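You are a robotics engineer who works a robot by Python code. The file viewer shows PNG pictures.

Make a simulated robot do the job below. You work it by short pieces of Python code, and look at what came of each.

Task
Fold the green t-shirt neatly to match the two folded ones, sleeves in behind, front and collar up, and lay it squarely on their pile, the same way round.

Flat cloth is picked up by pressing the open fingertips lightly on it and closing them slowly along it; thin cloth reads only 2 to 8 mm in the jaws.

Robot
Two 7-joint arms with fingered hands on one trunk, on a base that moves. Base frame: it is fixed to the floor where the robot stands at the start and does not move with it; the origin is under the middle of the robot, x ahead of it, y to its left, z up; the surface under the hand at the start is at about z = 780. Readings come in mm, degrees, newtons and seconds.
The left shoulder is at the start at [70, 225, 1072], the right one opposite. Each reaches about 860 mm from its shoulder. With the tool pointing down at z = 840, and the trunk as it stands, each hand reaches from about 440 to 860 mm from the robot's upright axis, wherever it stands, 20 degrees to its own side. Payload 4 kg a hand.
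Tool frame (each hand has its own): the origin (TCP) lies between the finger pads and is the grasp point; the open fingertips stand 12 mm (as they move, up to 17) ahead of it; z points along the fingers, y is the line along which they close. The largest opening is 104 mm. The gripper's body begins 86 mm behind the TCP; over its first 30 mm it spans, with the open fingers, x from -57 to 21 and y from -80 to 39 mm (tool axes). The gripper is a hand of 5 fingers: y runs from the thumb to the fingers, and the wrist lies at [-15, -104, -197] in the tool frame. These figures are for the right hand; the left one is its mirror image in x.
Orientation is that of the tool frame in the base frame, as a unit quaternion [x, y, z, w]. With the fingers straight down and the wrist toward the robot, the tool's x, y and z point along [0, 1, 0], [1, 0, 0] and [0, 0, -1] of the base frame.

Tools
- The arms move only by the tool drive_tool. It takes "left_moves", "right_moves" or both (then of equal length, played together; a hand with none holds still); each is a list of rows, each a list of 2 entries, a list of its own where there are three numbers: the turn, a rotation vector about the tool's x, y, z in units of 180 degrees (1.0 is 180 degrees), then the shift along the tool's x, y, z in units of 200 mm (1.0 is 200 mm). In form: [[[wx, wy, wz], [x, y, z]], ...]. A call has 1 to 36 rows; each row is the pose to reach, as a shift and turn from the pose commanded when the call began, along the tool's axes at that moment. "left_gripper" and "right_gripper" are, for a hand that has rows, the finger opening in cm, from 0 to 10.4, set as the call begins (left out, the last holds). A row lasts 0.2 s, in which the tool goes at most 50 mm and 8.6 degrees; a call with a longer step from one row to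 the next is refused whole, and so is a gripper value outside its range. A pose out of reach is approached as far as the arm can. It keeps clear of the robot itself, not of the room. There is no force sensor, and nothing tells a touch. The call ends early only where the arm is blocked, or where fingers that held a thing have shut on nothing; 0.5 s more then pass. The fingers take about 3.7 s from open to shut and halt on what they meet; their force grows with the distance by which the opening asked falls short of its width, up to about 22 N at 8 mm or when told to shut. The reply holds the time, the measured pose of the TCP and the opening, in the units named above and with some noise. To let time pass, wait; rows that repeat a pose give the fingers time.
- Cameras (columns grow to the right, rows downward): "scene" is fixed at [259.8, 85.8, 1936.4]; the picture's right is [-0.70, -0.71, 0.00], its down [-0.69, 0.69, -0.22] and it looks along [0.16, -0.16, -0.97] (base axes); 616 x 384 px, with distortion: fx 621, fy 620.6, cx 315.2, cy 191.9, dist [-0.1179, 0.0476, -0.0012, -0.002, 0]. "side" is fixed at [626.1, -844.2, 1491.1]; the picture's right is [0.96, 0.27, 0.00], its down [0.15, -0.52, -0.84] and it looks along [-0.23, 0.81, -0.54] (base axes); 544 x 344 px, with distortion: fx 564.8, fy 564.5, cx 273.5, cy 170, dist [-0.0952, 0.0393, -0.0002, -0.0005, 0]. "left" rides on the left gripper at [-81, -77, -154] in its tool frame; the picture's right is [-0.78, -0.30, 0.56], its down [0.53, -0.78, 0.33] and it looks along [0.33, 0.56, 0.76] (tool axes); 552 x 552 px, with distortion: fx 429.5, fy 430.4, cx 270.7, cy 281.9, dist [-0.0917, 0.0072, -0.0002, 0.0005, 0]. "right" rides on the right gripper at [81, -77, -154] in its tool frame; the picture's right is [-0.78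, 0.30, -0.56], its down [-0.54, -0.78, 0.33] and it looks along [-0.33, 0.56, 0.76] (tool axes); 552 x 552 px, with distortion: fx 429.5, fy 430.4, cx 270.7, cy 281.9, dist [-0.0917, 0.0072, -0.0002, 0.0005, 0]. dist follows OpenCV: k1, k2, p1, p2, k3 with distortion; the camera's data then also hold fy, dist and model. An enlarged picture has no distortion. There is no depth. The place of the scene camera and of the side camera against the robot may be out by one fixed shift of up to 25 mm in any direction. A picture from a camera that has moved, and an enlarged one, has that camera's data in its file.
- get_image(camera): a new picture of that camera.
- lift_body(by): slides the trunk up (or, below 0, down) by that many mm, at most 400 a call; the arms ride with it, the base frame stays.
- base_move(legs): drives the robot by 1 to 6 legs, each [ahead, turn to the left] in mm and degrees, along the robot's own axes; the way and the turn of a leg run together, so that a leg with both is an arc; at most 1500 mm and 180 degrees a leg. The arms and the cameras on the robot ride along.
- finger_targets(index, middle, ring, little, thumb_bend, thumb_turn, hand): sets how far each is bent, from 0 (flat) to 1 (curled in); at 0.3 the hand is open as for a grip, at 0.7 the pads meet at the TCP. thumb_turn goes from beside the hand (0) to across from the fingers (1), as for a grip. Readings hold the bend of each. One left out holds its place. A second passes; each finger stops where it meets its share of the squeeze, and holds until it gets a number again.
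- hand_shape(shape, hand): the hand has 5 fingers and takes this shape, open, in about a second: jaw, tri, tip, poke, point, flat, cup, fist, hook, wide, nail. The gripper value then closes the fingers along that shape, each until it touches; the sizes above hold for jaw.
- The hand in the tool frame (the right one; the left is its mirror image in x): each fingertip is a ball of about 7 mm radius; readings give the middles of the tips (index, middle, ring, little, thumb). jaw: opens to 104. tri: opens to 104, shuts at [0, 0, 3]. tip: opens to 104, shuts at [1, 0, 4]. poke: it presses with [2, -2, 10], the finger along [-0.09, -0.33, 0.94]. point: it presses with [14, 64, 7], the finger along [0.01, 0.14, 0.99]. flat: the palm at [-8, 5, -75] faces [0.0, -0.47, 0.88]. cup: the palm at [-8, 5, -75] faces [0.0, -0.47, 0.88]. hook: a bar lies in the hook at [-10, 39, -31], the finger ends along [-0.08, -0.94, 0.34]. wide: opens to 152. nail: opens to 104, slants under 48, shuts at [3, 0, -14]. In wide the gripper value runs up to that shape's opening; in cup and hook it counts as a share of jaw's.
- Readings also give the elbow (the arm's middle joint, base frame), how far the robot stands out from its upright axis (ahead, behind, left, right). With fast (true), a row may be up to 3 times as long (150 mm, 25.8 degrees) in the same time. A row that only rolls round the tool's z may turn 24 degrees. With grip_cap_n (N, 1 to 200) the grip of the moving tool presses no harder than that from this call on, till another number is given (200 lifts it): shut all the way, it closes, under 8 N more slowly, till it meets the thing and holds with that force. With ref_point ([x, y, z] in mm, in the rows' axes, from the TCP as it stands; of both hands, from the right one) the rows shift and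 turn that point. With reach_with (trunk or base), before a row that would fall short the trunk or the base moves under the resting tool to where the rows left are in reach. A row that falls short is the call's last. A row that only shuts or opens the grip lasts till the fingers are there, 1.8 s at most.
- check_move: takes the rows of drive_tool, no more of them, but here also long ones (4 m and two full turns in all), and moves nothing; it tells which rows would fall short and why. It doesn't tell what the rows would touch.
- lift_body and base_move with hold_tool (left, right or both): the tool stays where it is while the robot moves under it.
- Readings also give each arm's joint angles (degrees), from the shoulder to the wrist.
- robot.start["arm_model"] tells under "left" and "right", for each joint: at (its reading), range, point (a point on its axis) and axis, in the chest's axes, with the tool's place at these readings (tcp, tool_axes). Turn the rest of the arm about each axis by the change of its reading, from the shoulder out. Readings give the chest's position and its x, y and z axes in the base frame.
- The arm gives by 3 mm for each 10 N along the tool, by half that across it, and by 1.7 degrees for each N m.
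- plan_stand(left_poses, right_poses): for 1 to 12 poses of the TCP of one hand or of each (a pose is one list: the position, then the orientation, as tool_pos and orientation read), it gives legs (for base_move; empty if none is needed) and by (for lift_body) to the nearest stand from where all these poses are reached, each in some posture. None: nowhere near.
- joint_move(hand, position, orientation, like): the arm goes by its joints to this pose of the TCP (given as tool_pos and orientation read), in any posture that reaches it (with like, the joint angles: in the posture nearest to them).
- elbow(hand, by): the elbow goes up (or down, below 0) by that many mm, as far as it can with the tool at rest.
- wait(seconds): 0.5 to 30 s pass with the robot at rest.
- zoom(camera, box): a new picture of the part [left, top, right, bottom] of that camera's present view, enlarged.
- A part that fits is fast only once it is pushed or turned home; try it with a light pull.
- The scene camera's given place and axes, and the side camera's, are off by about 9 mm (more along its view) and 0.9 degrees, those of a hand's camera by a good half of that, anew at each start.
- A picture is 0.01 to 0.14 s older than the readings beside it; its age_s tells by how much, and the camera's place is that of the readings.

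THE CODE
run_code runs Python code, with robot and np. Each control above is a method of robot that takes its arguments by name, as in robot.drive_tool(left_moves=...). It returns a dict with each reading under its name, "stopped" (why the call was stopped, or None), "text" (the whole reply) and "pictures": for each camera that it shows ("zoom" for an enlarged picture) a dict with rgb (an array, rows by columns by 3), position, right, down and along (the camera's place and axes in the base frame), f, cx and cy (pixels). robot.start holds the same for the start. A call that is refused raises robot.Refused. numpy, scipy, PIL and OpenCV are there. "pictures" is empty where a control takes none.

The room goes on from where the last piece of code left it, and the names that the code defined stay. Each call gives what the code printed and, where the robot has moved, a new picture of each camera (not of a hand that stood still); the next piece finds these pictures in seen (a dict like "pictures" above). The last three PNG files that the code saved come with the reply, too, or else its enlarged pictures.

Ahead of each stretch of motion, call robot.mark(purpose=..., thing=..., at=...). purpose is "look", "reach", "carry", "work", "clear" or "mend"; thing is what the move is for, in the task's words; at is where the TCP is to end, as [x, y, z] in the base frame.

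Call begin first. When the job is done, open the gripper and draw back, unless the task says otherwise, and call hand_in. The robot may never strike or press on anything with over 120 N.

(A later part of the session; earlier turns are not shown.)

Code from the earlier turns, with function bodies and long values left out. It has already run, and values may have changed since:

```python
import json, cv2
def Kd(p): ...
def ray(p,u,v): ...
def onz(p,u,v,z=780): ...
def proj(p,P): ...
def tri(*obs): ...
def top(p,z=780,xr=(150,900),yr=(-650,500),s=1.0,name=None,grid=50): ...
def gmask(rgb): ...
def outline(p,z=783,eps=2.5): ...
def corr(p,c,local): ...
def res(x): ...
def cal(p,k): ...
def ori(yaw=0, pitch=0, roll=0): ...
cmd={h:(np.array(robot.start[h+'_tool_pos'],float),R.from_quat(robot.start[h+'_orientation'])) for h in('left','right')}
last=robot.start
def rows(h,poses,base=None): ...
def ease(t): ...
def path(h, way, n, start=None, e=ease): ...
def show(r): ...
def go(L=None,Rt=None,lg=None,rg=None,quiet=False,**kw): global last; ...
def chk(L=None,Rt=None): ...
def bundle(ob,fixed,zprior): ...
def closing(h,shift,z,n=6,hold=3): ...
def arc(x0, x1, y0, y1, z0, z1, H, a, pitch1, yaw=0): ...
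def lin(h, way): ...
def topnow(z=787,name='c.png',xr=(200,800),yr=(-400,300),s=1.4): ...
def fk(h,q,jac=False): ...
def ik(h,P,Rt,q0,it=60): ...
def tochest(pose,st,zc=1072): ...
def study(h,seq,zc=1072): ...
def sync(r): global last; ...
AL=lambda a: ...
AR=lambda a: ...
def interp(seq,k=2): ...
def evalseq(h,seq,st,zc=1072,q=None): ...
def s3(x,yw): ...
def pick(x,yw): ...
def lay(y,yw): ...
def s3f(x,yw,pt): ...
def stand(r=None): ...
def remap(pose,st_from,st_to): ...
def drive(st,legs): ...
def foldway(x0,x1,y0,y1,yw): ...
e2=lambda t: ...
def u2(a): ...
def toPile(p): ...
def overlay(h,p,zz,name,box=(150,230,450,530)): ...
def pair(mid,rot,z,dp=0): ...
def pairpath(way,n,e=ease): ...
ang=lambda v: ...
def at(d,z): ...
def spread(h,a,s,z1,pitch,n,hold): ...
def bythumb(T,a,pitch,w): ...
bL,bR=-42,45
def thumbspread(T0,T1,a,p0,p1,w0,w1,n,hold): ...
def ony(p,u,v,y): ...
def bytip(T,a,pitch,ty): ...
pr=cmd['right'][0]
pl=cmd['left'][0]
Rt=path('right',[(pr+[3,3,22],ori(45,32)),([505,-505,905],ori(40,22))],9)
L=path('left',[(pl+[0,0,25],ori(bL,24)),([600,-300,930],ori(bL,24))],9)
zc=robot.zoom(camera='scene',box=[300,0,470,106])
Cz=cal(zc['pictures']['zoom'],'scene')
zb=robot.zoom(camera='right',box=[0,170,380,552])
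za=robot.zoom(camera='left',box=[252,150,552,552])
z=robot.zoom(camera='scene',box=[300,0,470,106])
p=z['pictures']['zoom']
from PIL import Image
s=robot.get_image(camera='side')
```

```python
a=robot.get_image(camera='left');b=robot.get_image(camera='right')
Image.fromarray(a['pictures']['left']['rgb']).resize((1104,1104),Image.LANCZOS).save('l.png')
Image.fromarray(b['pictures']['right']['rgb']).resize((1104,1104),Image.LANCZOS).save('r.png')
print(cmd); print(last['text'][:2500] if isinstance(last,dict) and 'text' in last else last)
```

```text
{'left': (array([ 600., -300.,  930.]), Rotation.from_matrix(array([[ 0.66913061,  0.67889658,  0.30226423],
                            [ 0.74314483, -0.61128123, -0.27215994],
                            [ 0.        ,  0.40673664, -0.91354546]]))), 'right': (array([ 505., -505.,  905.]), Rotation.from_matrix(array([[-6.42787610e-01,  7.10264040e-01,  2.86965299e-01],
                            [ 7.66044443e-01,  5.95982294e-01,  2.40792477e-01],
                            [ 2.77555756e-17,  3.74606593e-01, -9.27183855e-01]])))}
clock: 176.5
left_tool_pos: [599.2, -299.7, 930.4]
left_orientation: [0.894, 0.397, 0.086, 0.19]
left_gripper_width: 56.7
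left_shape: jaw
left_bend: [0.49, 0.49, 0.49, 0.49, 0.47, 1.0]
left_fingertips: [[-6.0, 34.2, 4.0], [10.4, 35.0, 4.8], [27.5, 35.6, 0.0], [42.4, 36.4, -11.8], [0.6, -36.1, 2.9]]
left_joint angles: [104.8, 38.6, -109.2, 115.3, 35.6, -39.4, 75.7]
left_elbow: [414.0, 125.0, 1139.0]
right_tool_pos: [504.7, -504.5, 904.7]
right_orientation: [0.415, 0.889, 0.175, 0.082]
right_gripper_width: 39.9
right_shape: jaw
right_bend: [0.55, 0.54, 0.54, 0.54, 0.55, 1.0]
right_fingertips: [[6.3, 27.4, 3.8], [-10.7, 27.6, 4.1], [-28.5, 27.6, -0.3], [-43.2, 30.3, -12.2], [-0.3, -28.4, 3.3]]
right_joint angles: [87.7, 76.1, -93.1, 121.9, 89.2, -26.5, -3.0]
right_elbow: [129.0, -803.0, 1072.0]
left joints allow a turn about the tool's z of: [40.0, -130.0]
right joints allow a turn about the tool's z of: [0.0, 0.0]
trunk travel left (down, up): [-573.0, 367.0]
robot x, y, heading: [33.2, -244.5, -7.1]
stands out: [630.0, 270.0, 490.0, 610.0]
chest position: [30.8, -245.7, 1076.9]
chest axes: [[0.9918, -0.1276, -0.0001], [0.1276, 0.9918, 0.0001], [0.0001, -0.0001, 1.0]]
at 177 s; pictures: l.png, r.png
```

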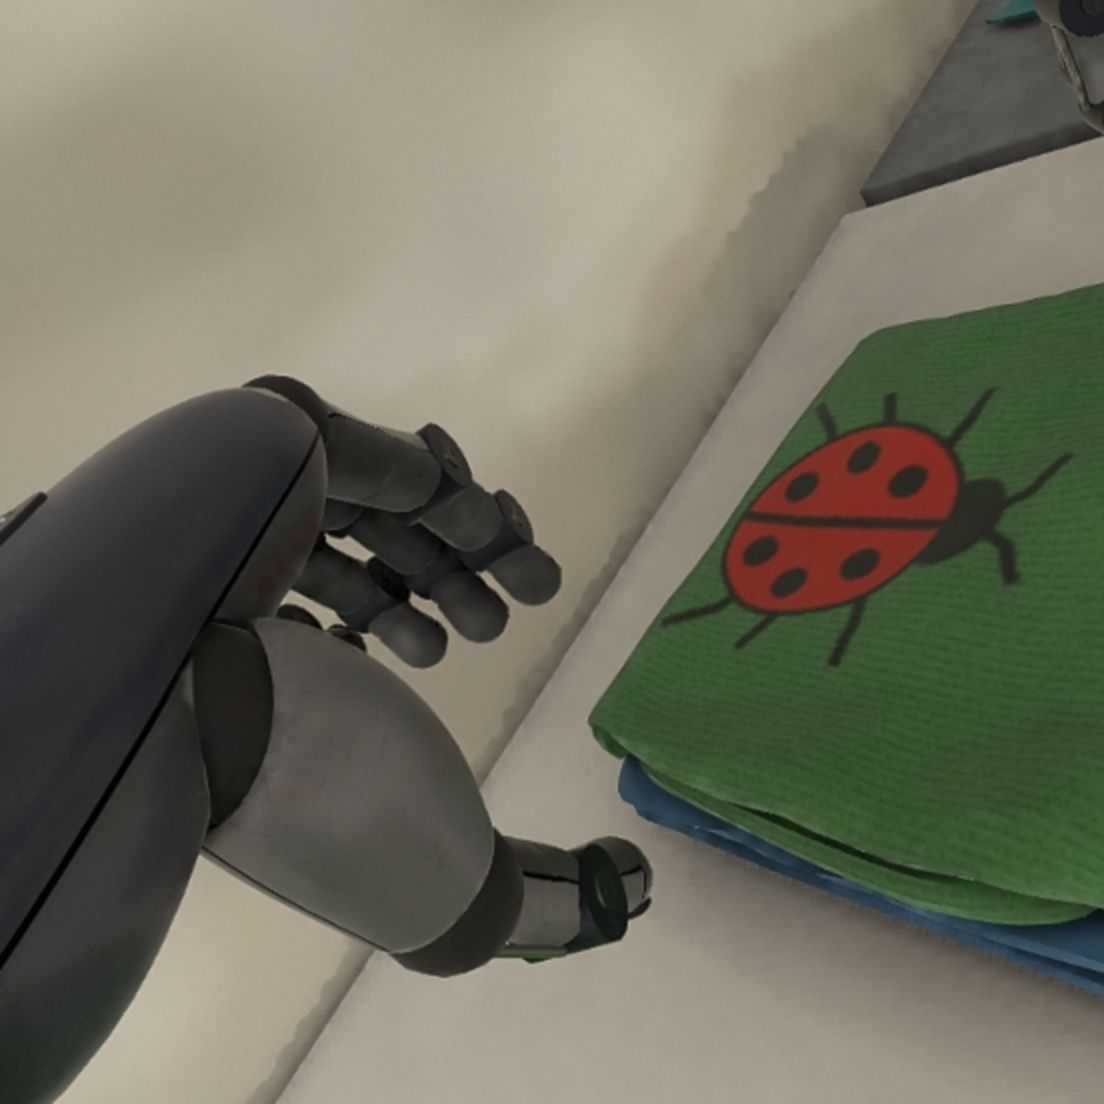

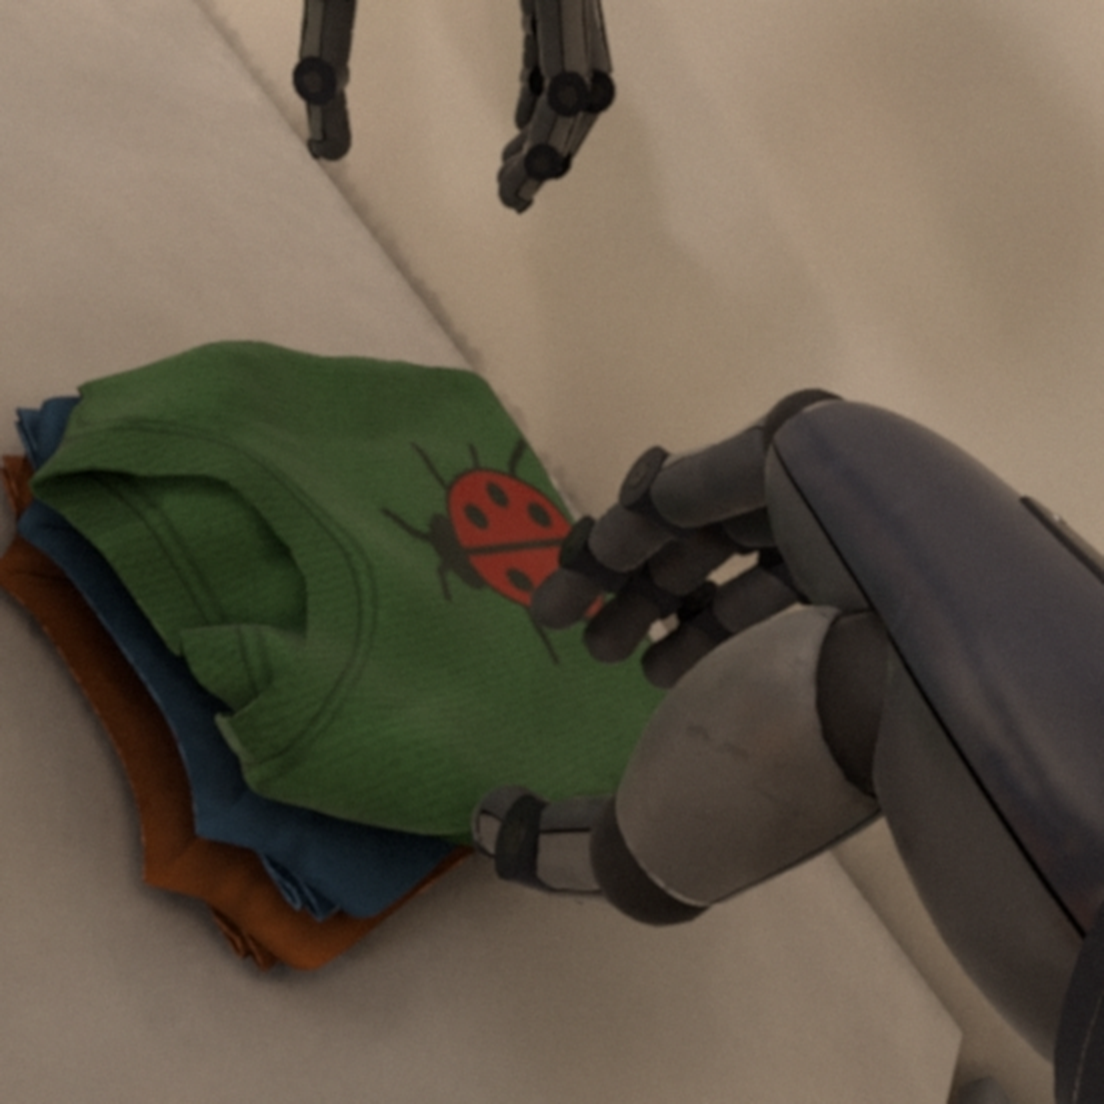

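```python
z=robot.zoom(camera='right',box=[0,260,260,520]);Image.fromarray(z['pictures']['zoom']['rgb']).resize((1000,1000),Image.LANCZOS).save('z1.png')
z2=robot.zoom(camera='right',box=[0,140,200,340]);Image.fromarray(z2['pictures']['zoom']['rgb']).resize((1000,1000),Image.LANCZOS).save('z2.png')
z3=robot.zoom(camera='scene',box=[390,0,470,50]);Image.fromarray(z3['pictures']['zoom']['rgb']).resize((1232,768),Image.LANCZOS).save('z3.png')
```

```text
at 177 s; pictures: z1.png, z2.png, z3.png
```

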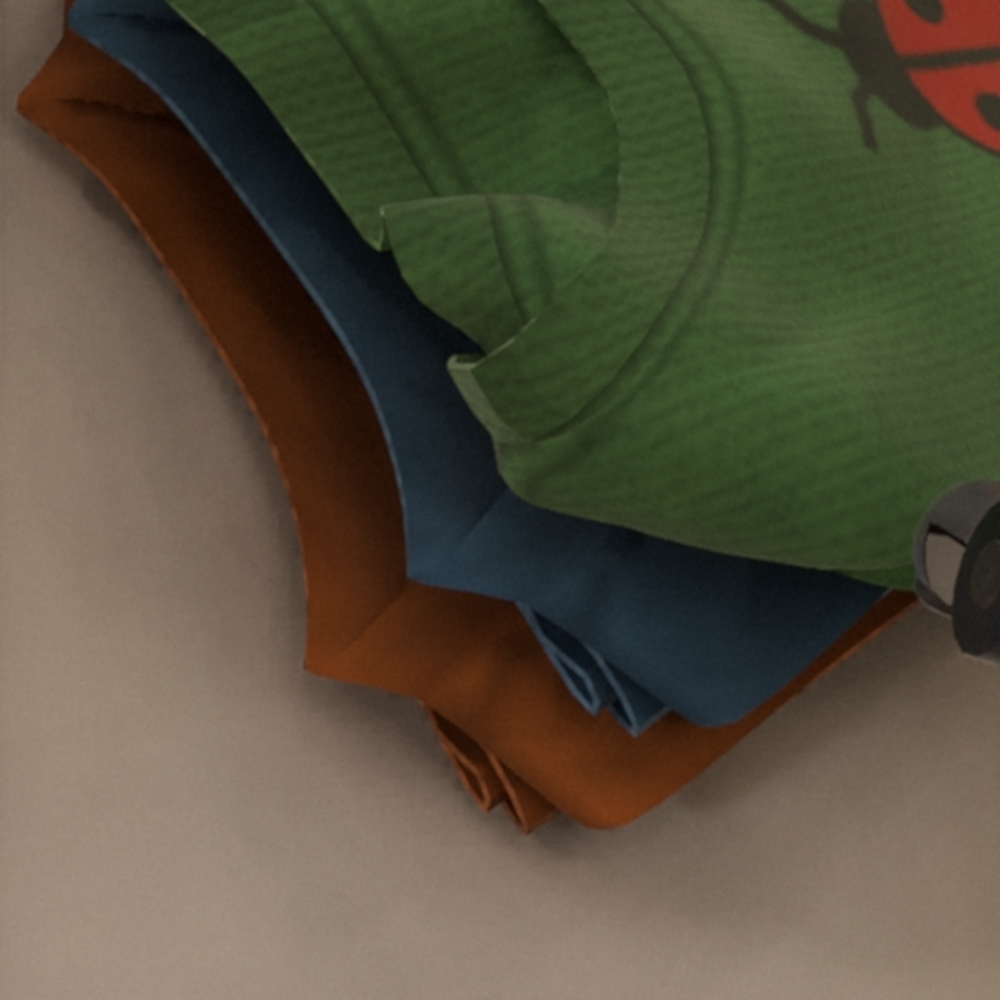

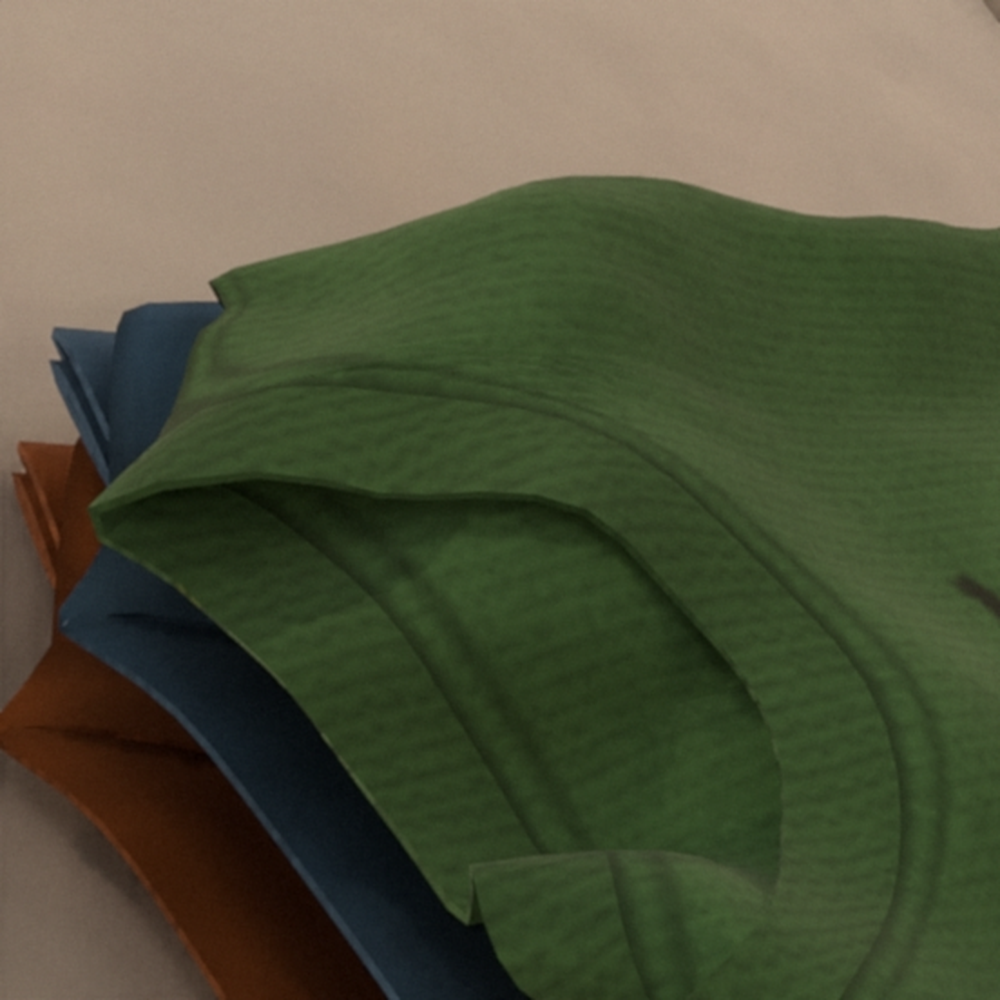

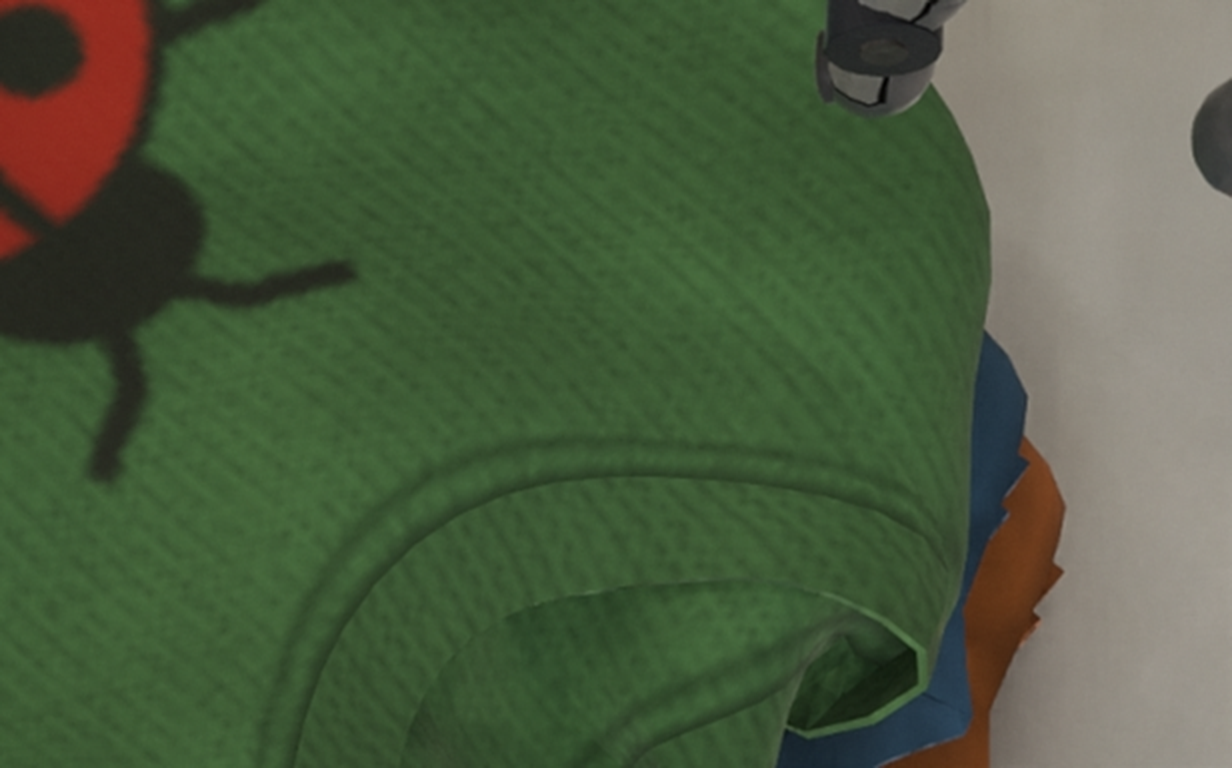

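```python
import scipy.ndimage as ndi
def avgzoom(cam,box,n=4):
    ps=[robot.zoom(camera=cam,box=box)['pictures']['zoom'] for i in range(n)]
    p=dict(ps[0]); p['rgb']=np.mean([q['rgb'].astype(np.float32) for q in ps],0).astype(np.float32)
    return cal(p,cam)
S1=avgzoom('scene',[345,0,460,72])
R1=avgzoom('right',[0,160,270,430])
xr=(455,620);yr=(-540,-320);s=2.5
def hp(im):
    g=np.log(im[...,1]+5)
    return ndi.gaussian_filter(g,1.0)-ndi.gaussian_filter(g,6)
zs=np.arange(815,885,0.75)
C=[]
for zz in zs:
    a=hp(top(S1,zz,xr,yr,s,grid=0));b=hp(top(R1,zz,xr,yr,s,grid=0))
    a=np.clip(a,-.05,.05);b=np.clip(b,-.05,.05)
    f=lambda x:ndi.gaussian_filter(x,9)
    C.append(f(a*b)/np.sqrt(f(a*a)*f(b*b)+1e-12))
C=np.array(C);H=zs[C.argmax(0)];Q=C.max(0)
import matplotlib
matplotlib.use('Agg')
import matplotlib.pyplot as plt
fig,ax=plt.subplots(2,2,figsize=(14,10))
ex=[yr[1],yr[0],xr[0],xr[1]]
m=ax[0,0].imshow(H,extent=ex,cmap='turbo');plt.colorbar(m,ax=ax[0,0])
m=ax[0,1].imshow(Q,extent=ex,vmin=0,vmax=1);plt.colorbar(m,ax=ax[0,1])
ax[1,0].imshow(np.clip(top(S1,845,xr,yr,s,grid=0)*1.8,0,255).astype(np.uint8),extent=ex)
ax[1,1].imshow(np.clip(top(R1,845,xr,yr,s,grid=0)*2,0,255).astype(np.uint8),extent=ex)
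plt.tight_layout();plt.savefig('h.png')
```

```text
code101:10: RuntimeWarning: invalid value encountered in log
  g=np.log(im[...,1]+5)
Traceback (most recent call last):
  File "code101", line 20, in <module>
    import matplotlib
ModuleNotFoundError: No module named 'matplotlib'
at 177 s; pictures: 317_zoom.png, 318_zoom.png, 319_zoom.png
```

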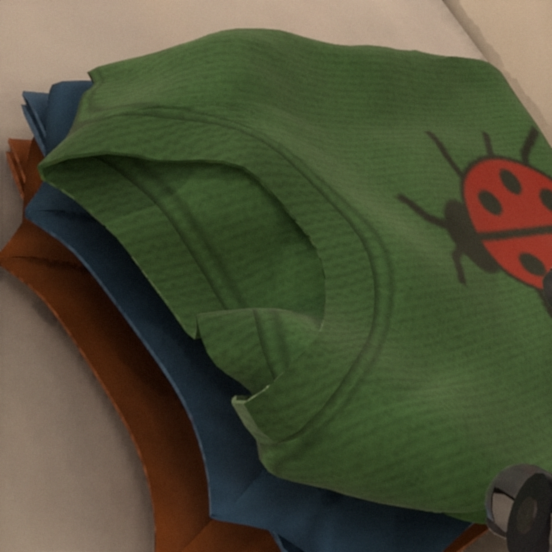

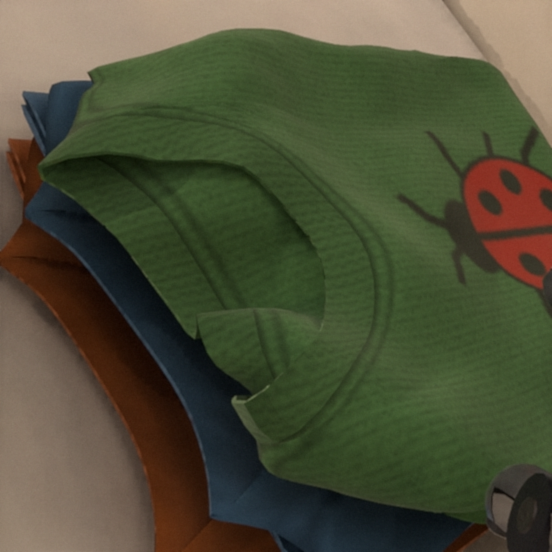

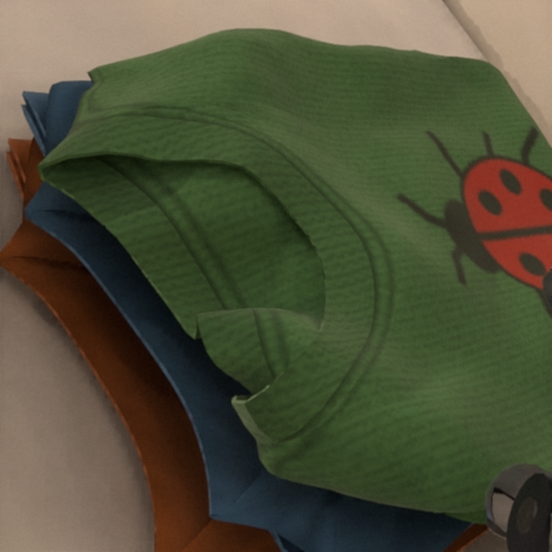

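```python
def hp(im):
    g=np.log(np.maximum(im[...,1],0)+5)
    return ndi.gaussian_filter(g,1.0)-ndi.gaussian_filter(g,5)
def sweep(A,B,xr,yr,s,zs,sig=9,offs=(0,)):
    # offs: shifts across the epipolar direction
    d=(A['position']-B['position'])[:2];d/=np.linalg.norm(d);n=np.array([-d[1],d[0]])
    f=lambda x:cv2.GaussianBlur(x,(0,0),sig)
    out=[]
    for o in offs:
        B2=dict(B);B2['position']=B['position']+np.r_[n*o,0]
        C=[]
        for zz in zs:
            a=np.clip(hp(top(A,zz,xr,yr,s,grid=0)),-.04,.04);b=np.clip(hp(top(B2,zz,xr,yr,s,grid=0)),-.04,.04)
            C.append(f(a*b)/np.sqrt(f(a*a)*f(b*b)+1e-10))
        out.append(np.array(C))
    return np.array(out)
xr=(455,620);yr=(-540,-320);s=2.5;zs=np.arange(815,885,1.0)
offs=np.arange(-4,4.1,1)
CC_=sweep(S1,R1,xr,yr,s,zs,offs=offs)
print([(o,round(float(c.max(0).mean()),3)) for o,c in zip(offs,CC_)])
print(S1['position'],R1['position'])
C=CC_.max(0);H=zs[C.argmax(0)];Q=C.max(0)
def cm(H,lo,hi): return cv2.applyColorMap(np.clip((H-lo)/(hi-lo)*255,0,255).astype(np.uint8),cv2.COLORMAP_TURBO)[...,::-1]
im=np.vstack([np.hstack([cm(H,815,885),cm(Q,0,1)]),np.hstack([np.clip(top(S1,845,xr,yr,s,grid=0)*1.8,0,255).astype(np.uint8),np.clip(top(R1,845,xr,yr,s,grid=0)*2,0,255).astype(np.uint8)])])
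im=np.ascontiguousarray(im)
for r_ in range(20,H.shape[0],35):
    for c_ in range(10,H.shape[1]-20,40):
        if Q[r_,c_+10]>.45: cv2.putText(im,str(int(H[r_,c_+10])),(c_,r_+4),0,0.38,(0,0,0),1)
Image.fromarray(im).save('h.png')
```

```text
[(np.float64(-4.0), 0.417), (np.float64(-3.0), 0.418), (np.float64(-2.0), 0.417), (np.float64(-1.0), 0.421), (np.float64(0.0), 0.43), (np.float64(1.0), 0.447), (np.float64(2.0), 0.476), (np.float64(3.0), 0.471), (np.float64(4.0), 0.444)]
[ 259.04671367  102.58270095 1936.10039228] [ 346.18691127 -529.14282471 1017.44837879]
at 177 s; pictures: h.png
```

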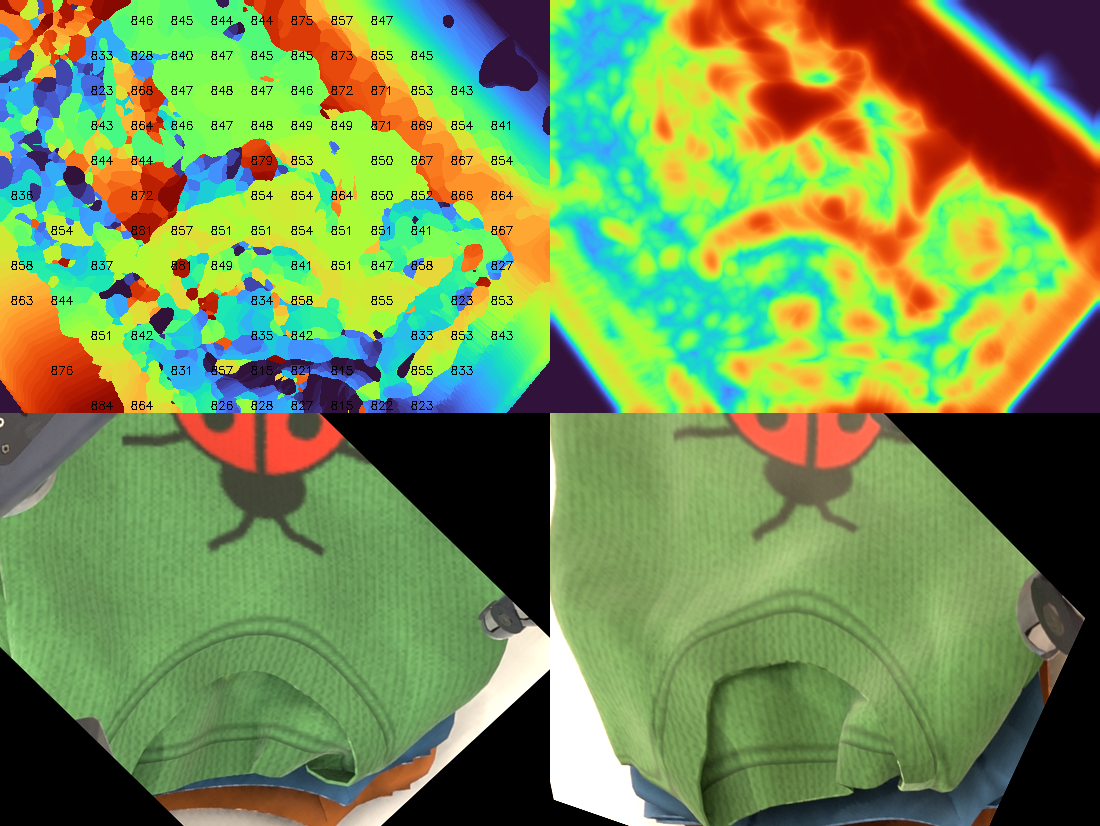

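```python
Lp=cal(robot.get_image(camera='left')['pictures']['left'],'left')
Rp=cal(robot.get_image(camera='right')['pictures']['right'],'right')
Sp=cal(robot.zoom(camera='scene',box=[300,0,470,106])['pictures']['zoom'],'scene')
xr=(440,740);yr=(-560,-290)
ims=[np.clip(top(p,840,xr,yr,1.8,grid=20).astype(float)*1.4,0,255).astype(np.uint8) for p in (Lp,Rp,Sp)]
Image.fromarray(np.hstack(ims)).save('a.png')
```

```text
at 177 s; pictures: a.png
```

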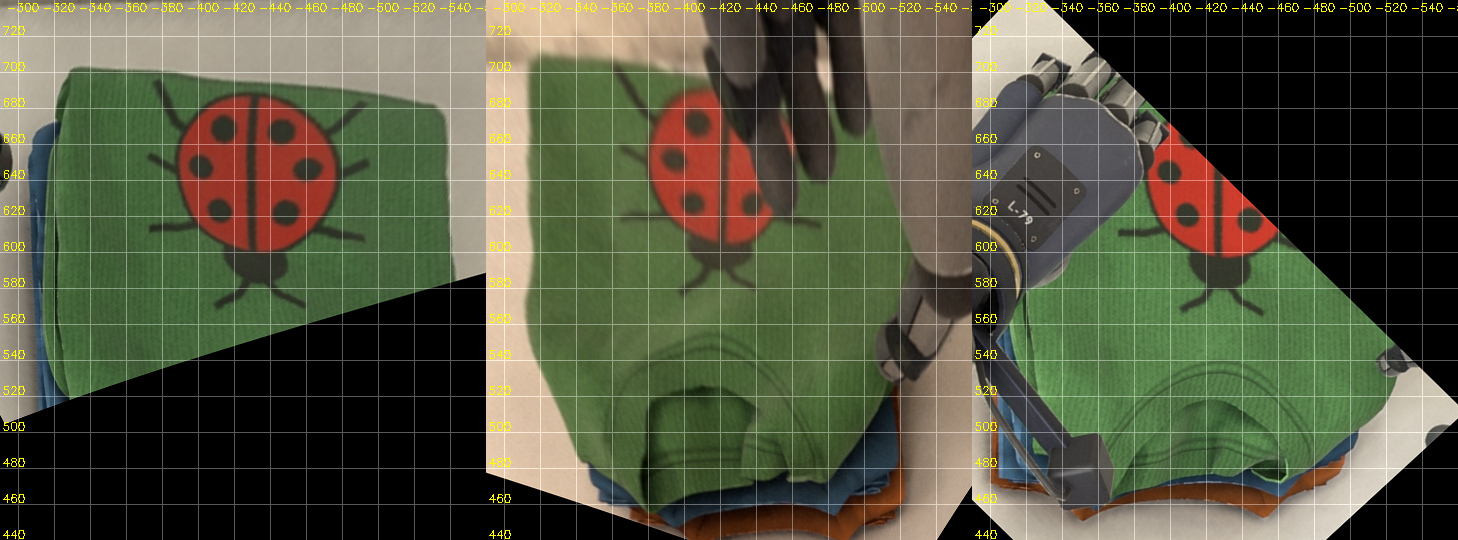

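```python
Lt=np.array([510,-170,1000.]);Rtg=np.array([450,-570,990.])
L=path('left',[(Lt,ori(-42,24))],10);Rr=path('right',[(np.array([495,-517,935.]),ori(36,22)),(Rtg,ori(25,22))],10)
c=chk(L,Rr)
print(c.keys())
```

```text
every row is in reach
left fingertips at the last pose, as now bent (base frame): [[531.0, -196.0, 1011.0], [542.0, -184.0, 1011.0], [552.0, -171.0, 1014.0], [559.0, -158.0, 1026.0], [486.0, -148.0, 983.0]]
right fingertips at the last pose, as now bent (base frame): [[471.0, -553.0, 997.0], [478.0, -569.0, 997.0], [485.0, -584.0, 1001.0], [489.0, -599.0, 1013.0], [427.0, -580.0, 977.0]]
dict_keys(['stopped', 'text', 'every row is in reach', 'left fingertips at the last pose, as now bent (base frame)', 'right fingertips at the last pose, as now bent (base frame)', 'pictures'])
at 177 s; pictures: scene, side
```

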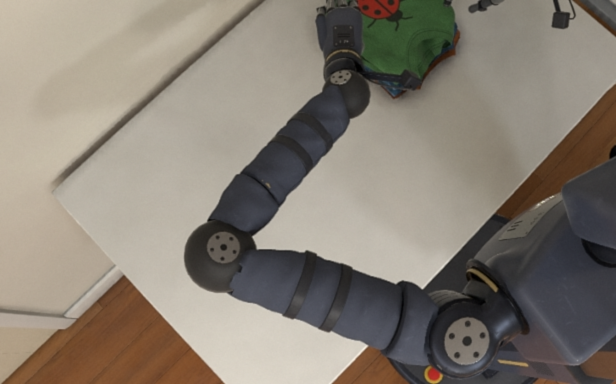

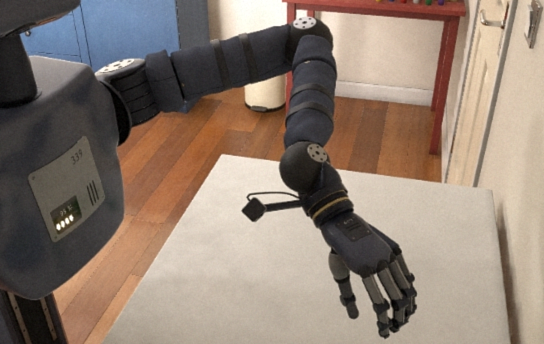

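```python
Rtg=np.array([475,-560,990.])
Rr=path('right',[(Rtg,ori(32,22))],10)
robot.mark(purpose='clear',thing='the folded green t-shirt on the pile',at=[float(v) for v in Rtg])
r=go(L,Rr,lg=100,rg=100)
```

```text
t 179.0 stopped None
left [ 509.5 -169.1 1000.3] err [-0.5  0.9  0.3] [-0.   0.  -0.2] w 97.8 joints [124.5, 68.7, -113.7, 138.0, 58.9, -39.7, 54.8]
   tips tool [[-6.3, 53.7, 4.0], [10.9, 57.7, 4.3], [26.9, 57.7, 0.4], [42.7, 56.3, -19.6], [0.0, -58.2, 2.5]] 
   tips base [[542.8, -207.8, 1018.5], [557.2, -197.6, 1019.8], [566.7, -184.7, 1023.4], [570.4, -166.7, 1041.1], [470.9, -134.1, 974.4]]
right [ 474.8 -559.9  989.7] err [-0.2  0.1 -0.3] [ 0.1 -0.3 -0. ] w 95.7 joints [95.2, 86.8, -84.3, 125.5, 96.8, -39.4, -0.2]
   tips tool [[6.2, 56.8, 2.5], [-11.0, 57.1, 3.6], [-28.6, 57.6, -0.2], [-42.9, 55.9, -18.4], [-0.6, -58.7, 1.6]] 
   tips base [[516.9, -526.3, 1008.9], [526.6, -540.5, 1008.0], [535.1, -556.0, 1011.8], [535.5, -572.6, 1028.0], [429.6, -588.8, 965.9]]
at 179 s; pictures: scene, right, left, side
```

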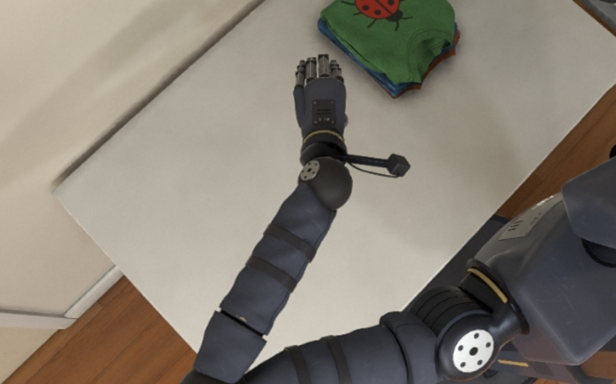

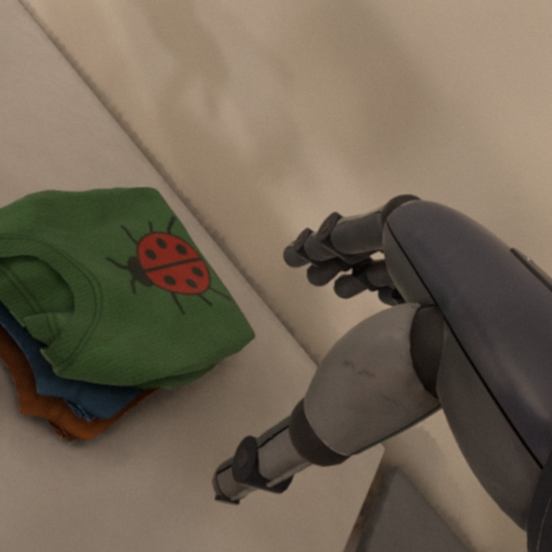

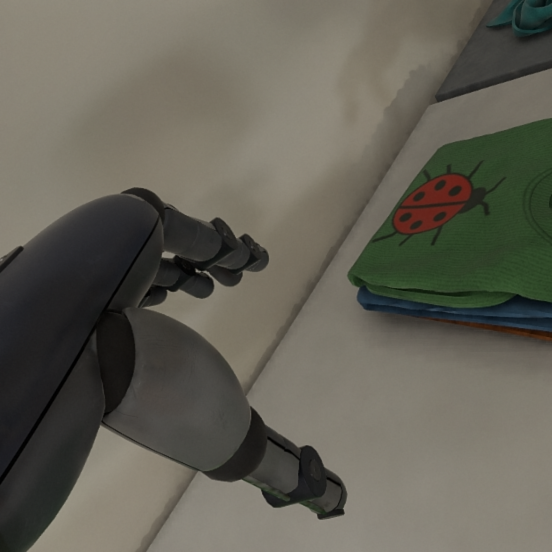

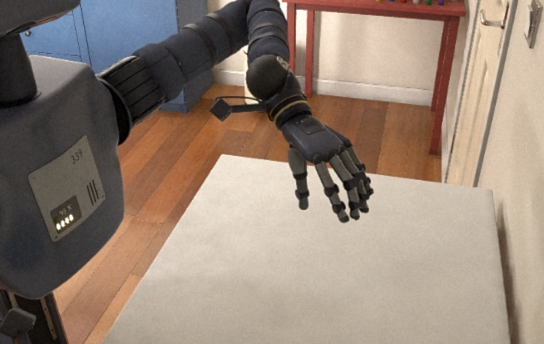

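```python
z=robot.zoom(camera='scene',box=[300,0,475,109])['pictures']['zoom'];Image.fromarray(z['rgb']).resize((1232,768),Image.LANCZOS).save('z1.png')
z2=robot.zoom(camera='right',box=[0,170,280,450])['pictures']['zoom'];Image.fromarray(np.clip(z2['rgb']*1.4,0,255).astype(np.uint8)).resize((1000,1000),Image.LANCZOS).save('z2.png')
z3=robot.zoom(camera='left',box=[320,110,552,342])['pictures']['zoom'];Image.fromarray(np.clip(z3['rgb']*1.6,0,255).astype(np.uint8)).resize((1000,1000),Image.LANCZOS).save('z3.png')
```

```text
at 179 s; pictures: z1.png, z2.png, z3.png
```

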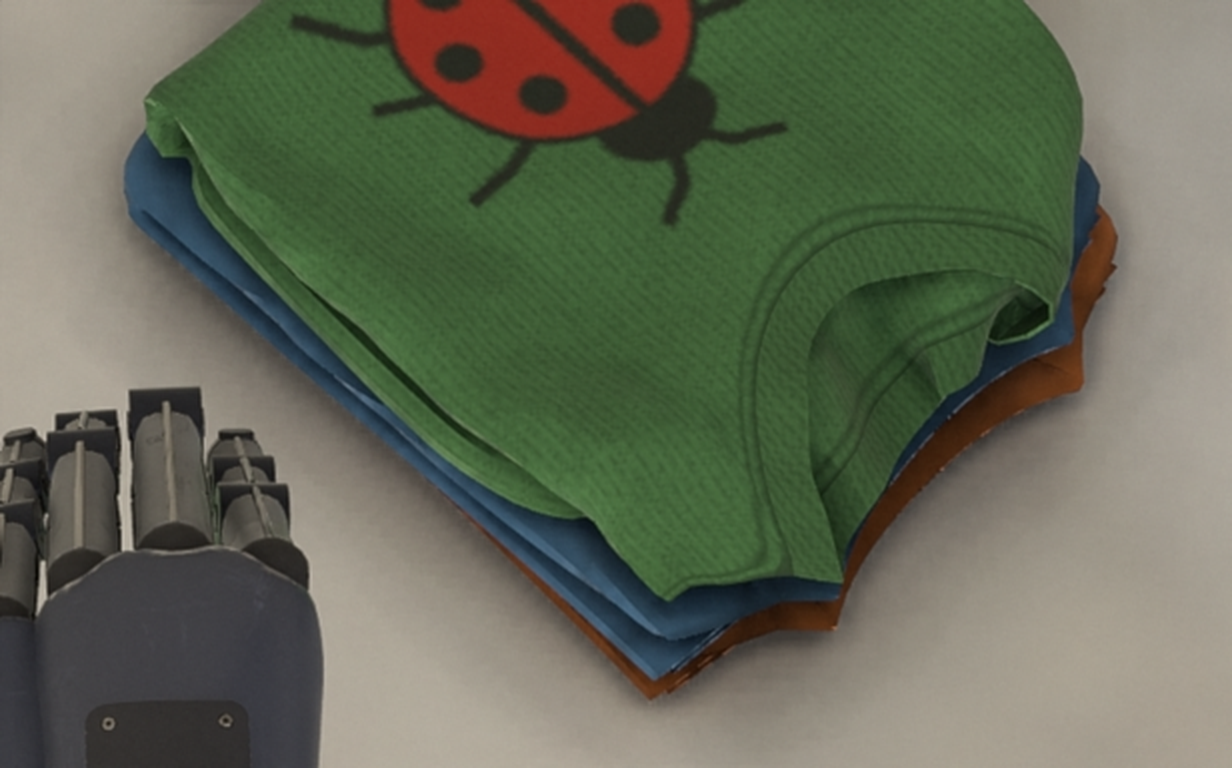

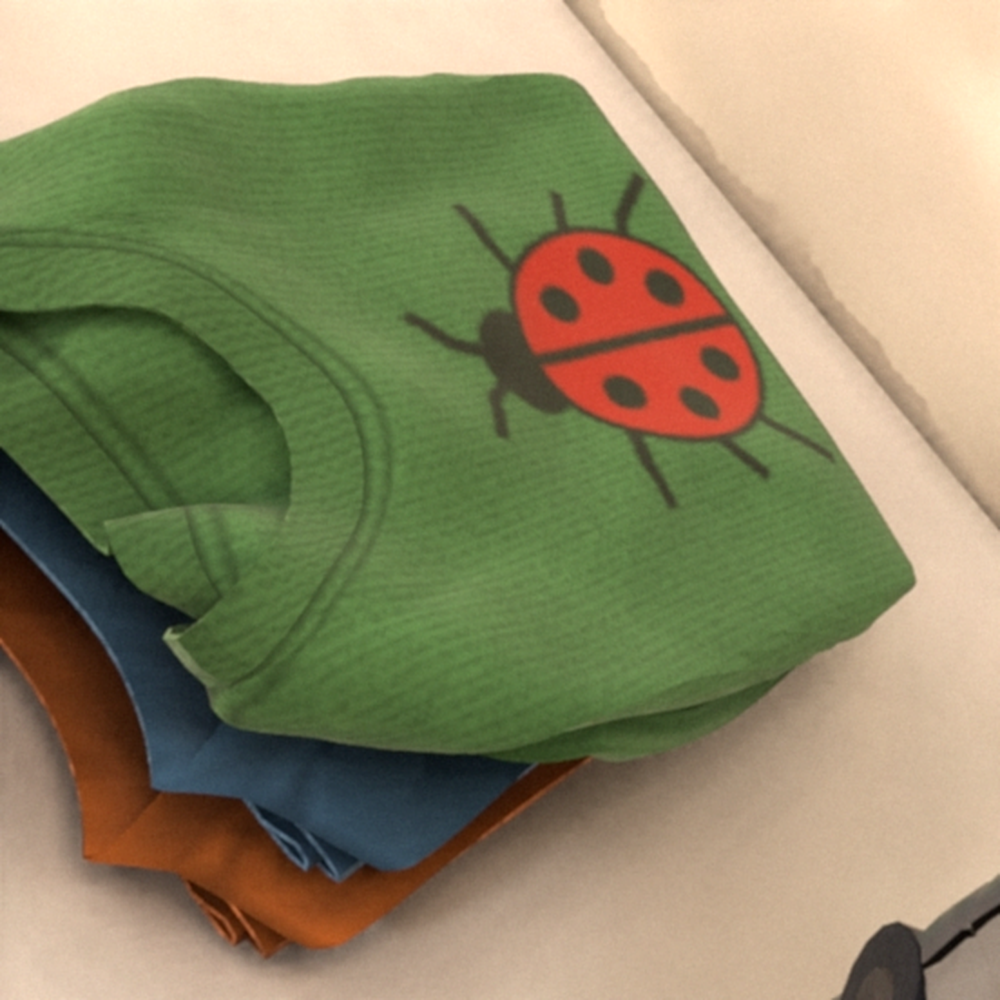

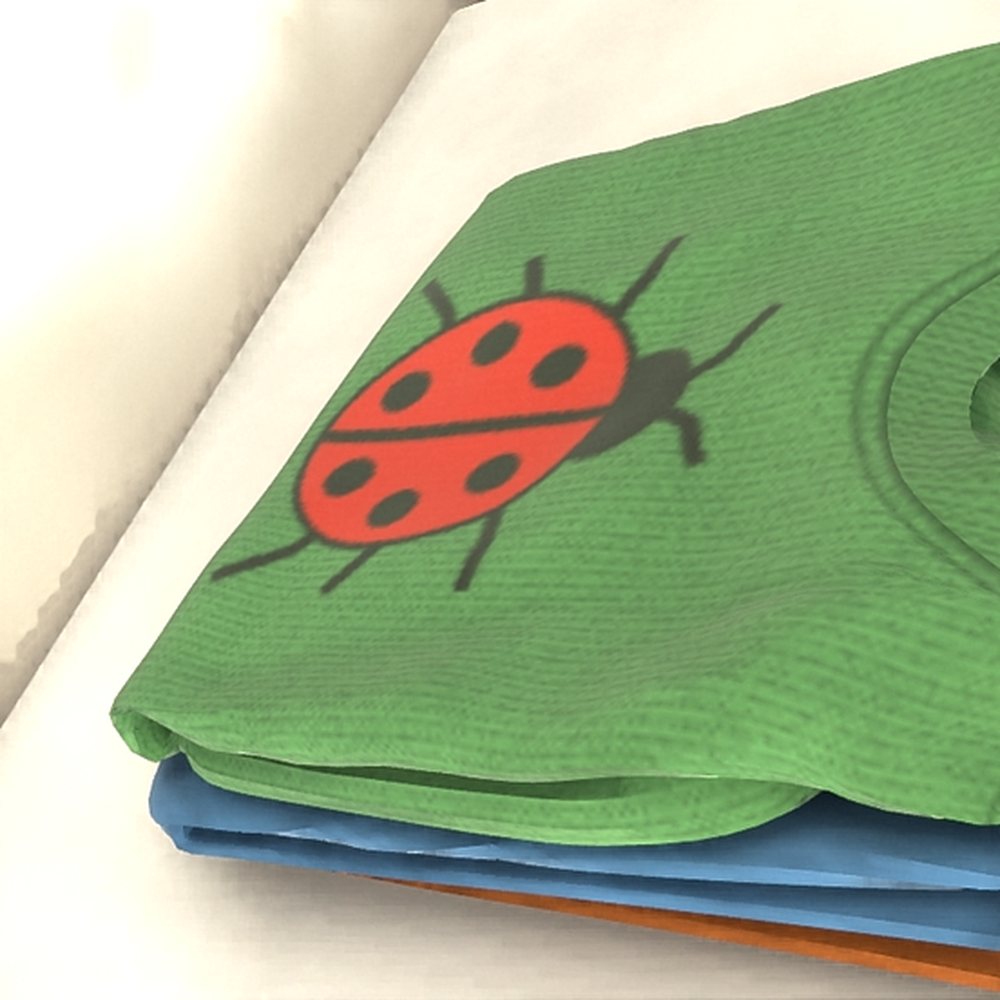

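Request:
hand_in()

```text
Handed in.
```

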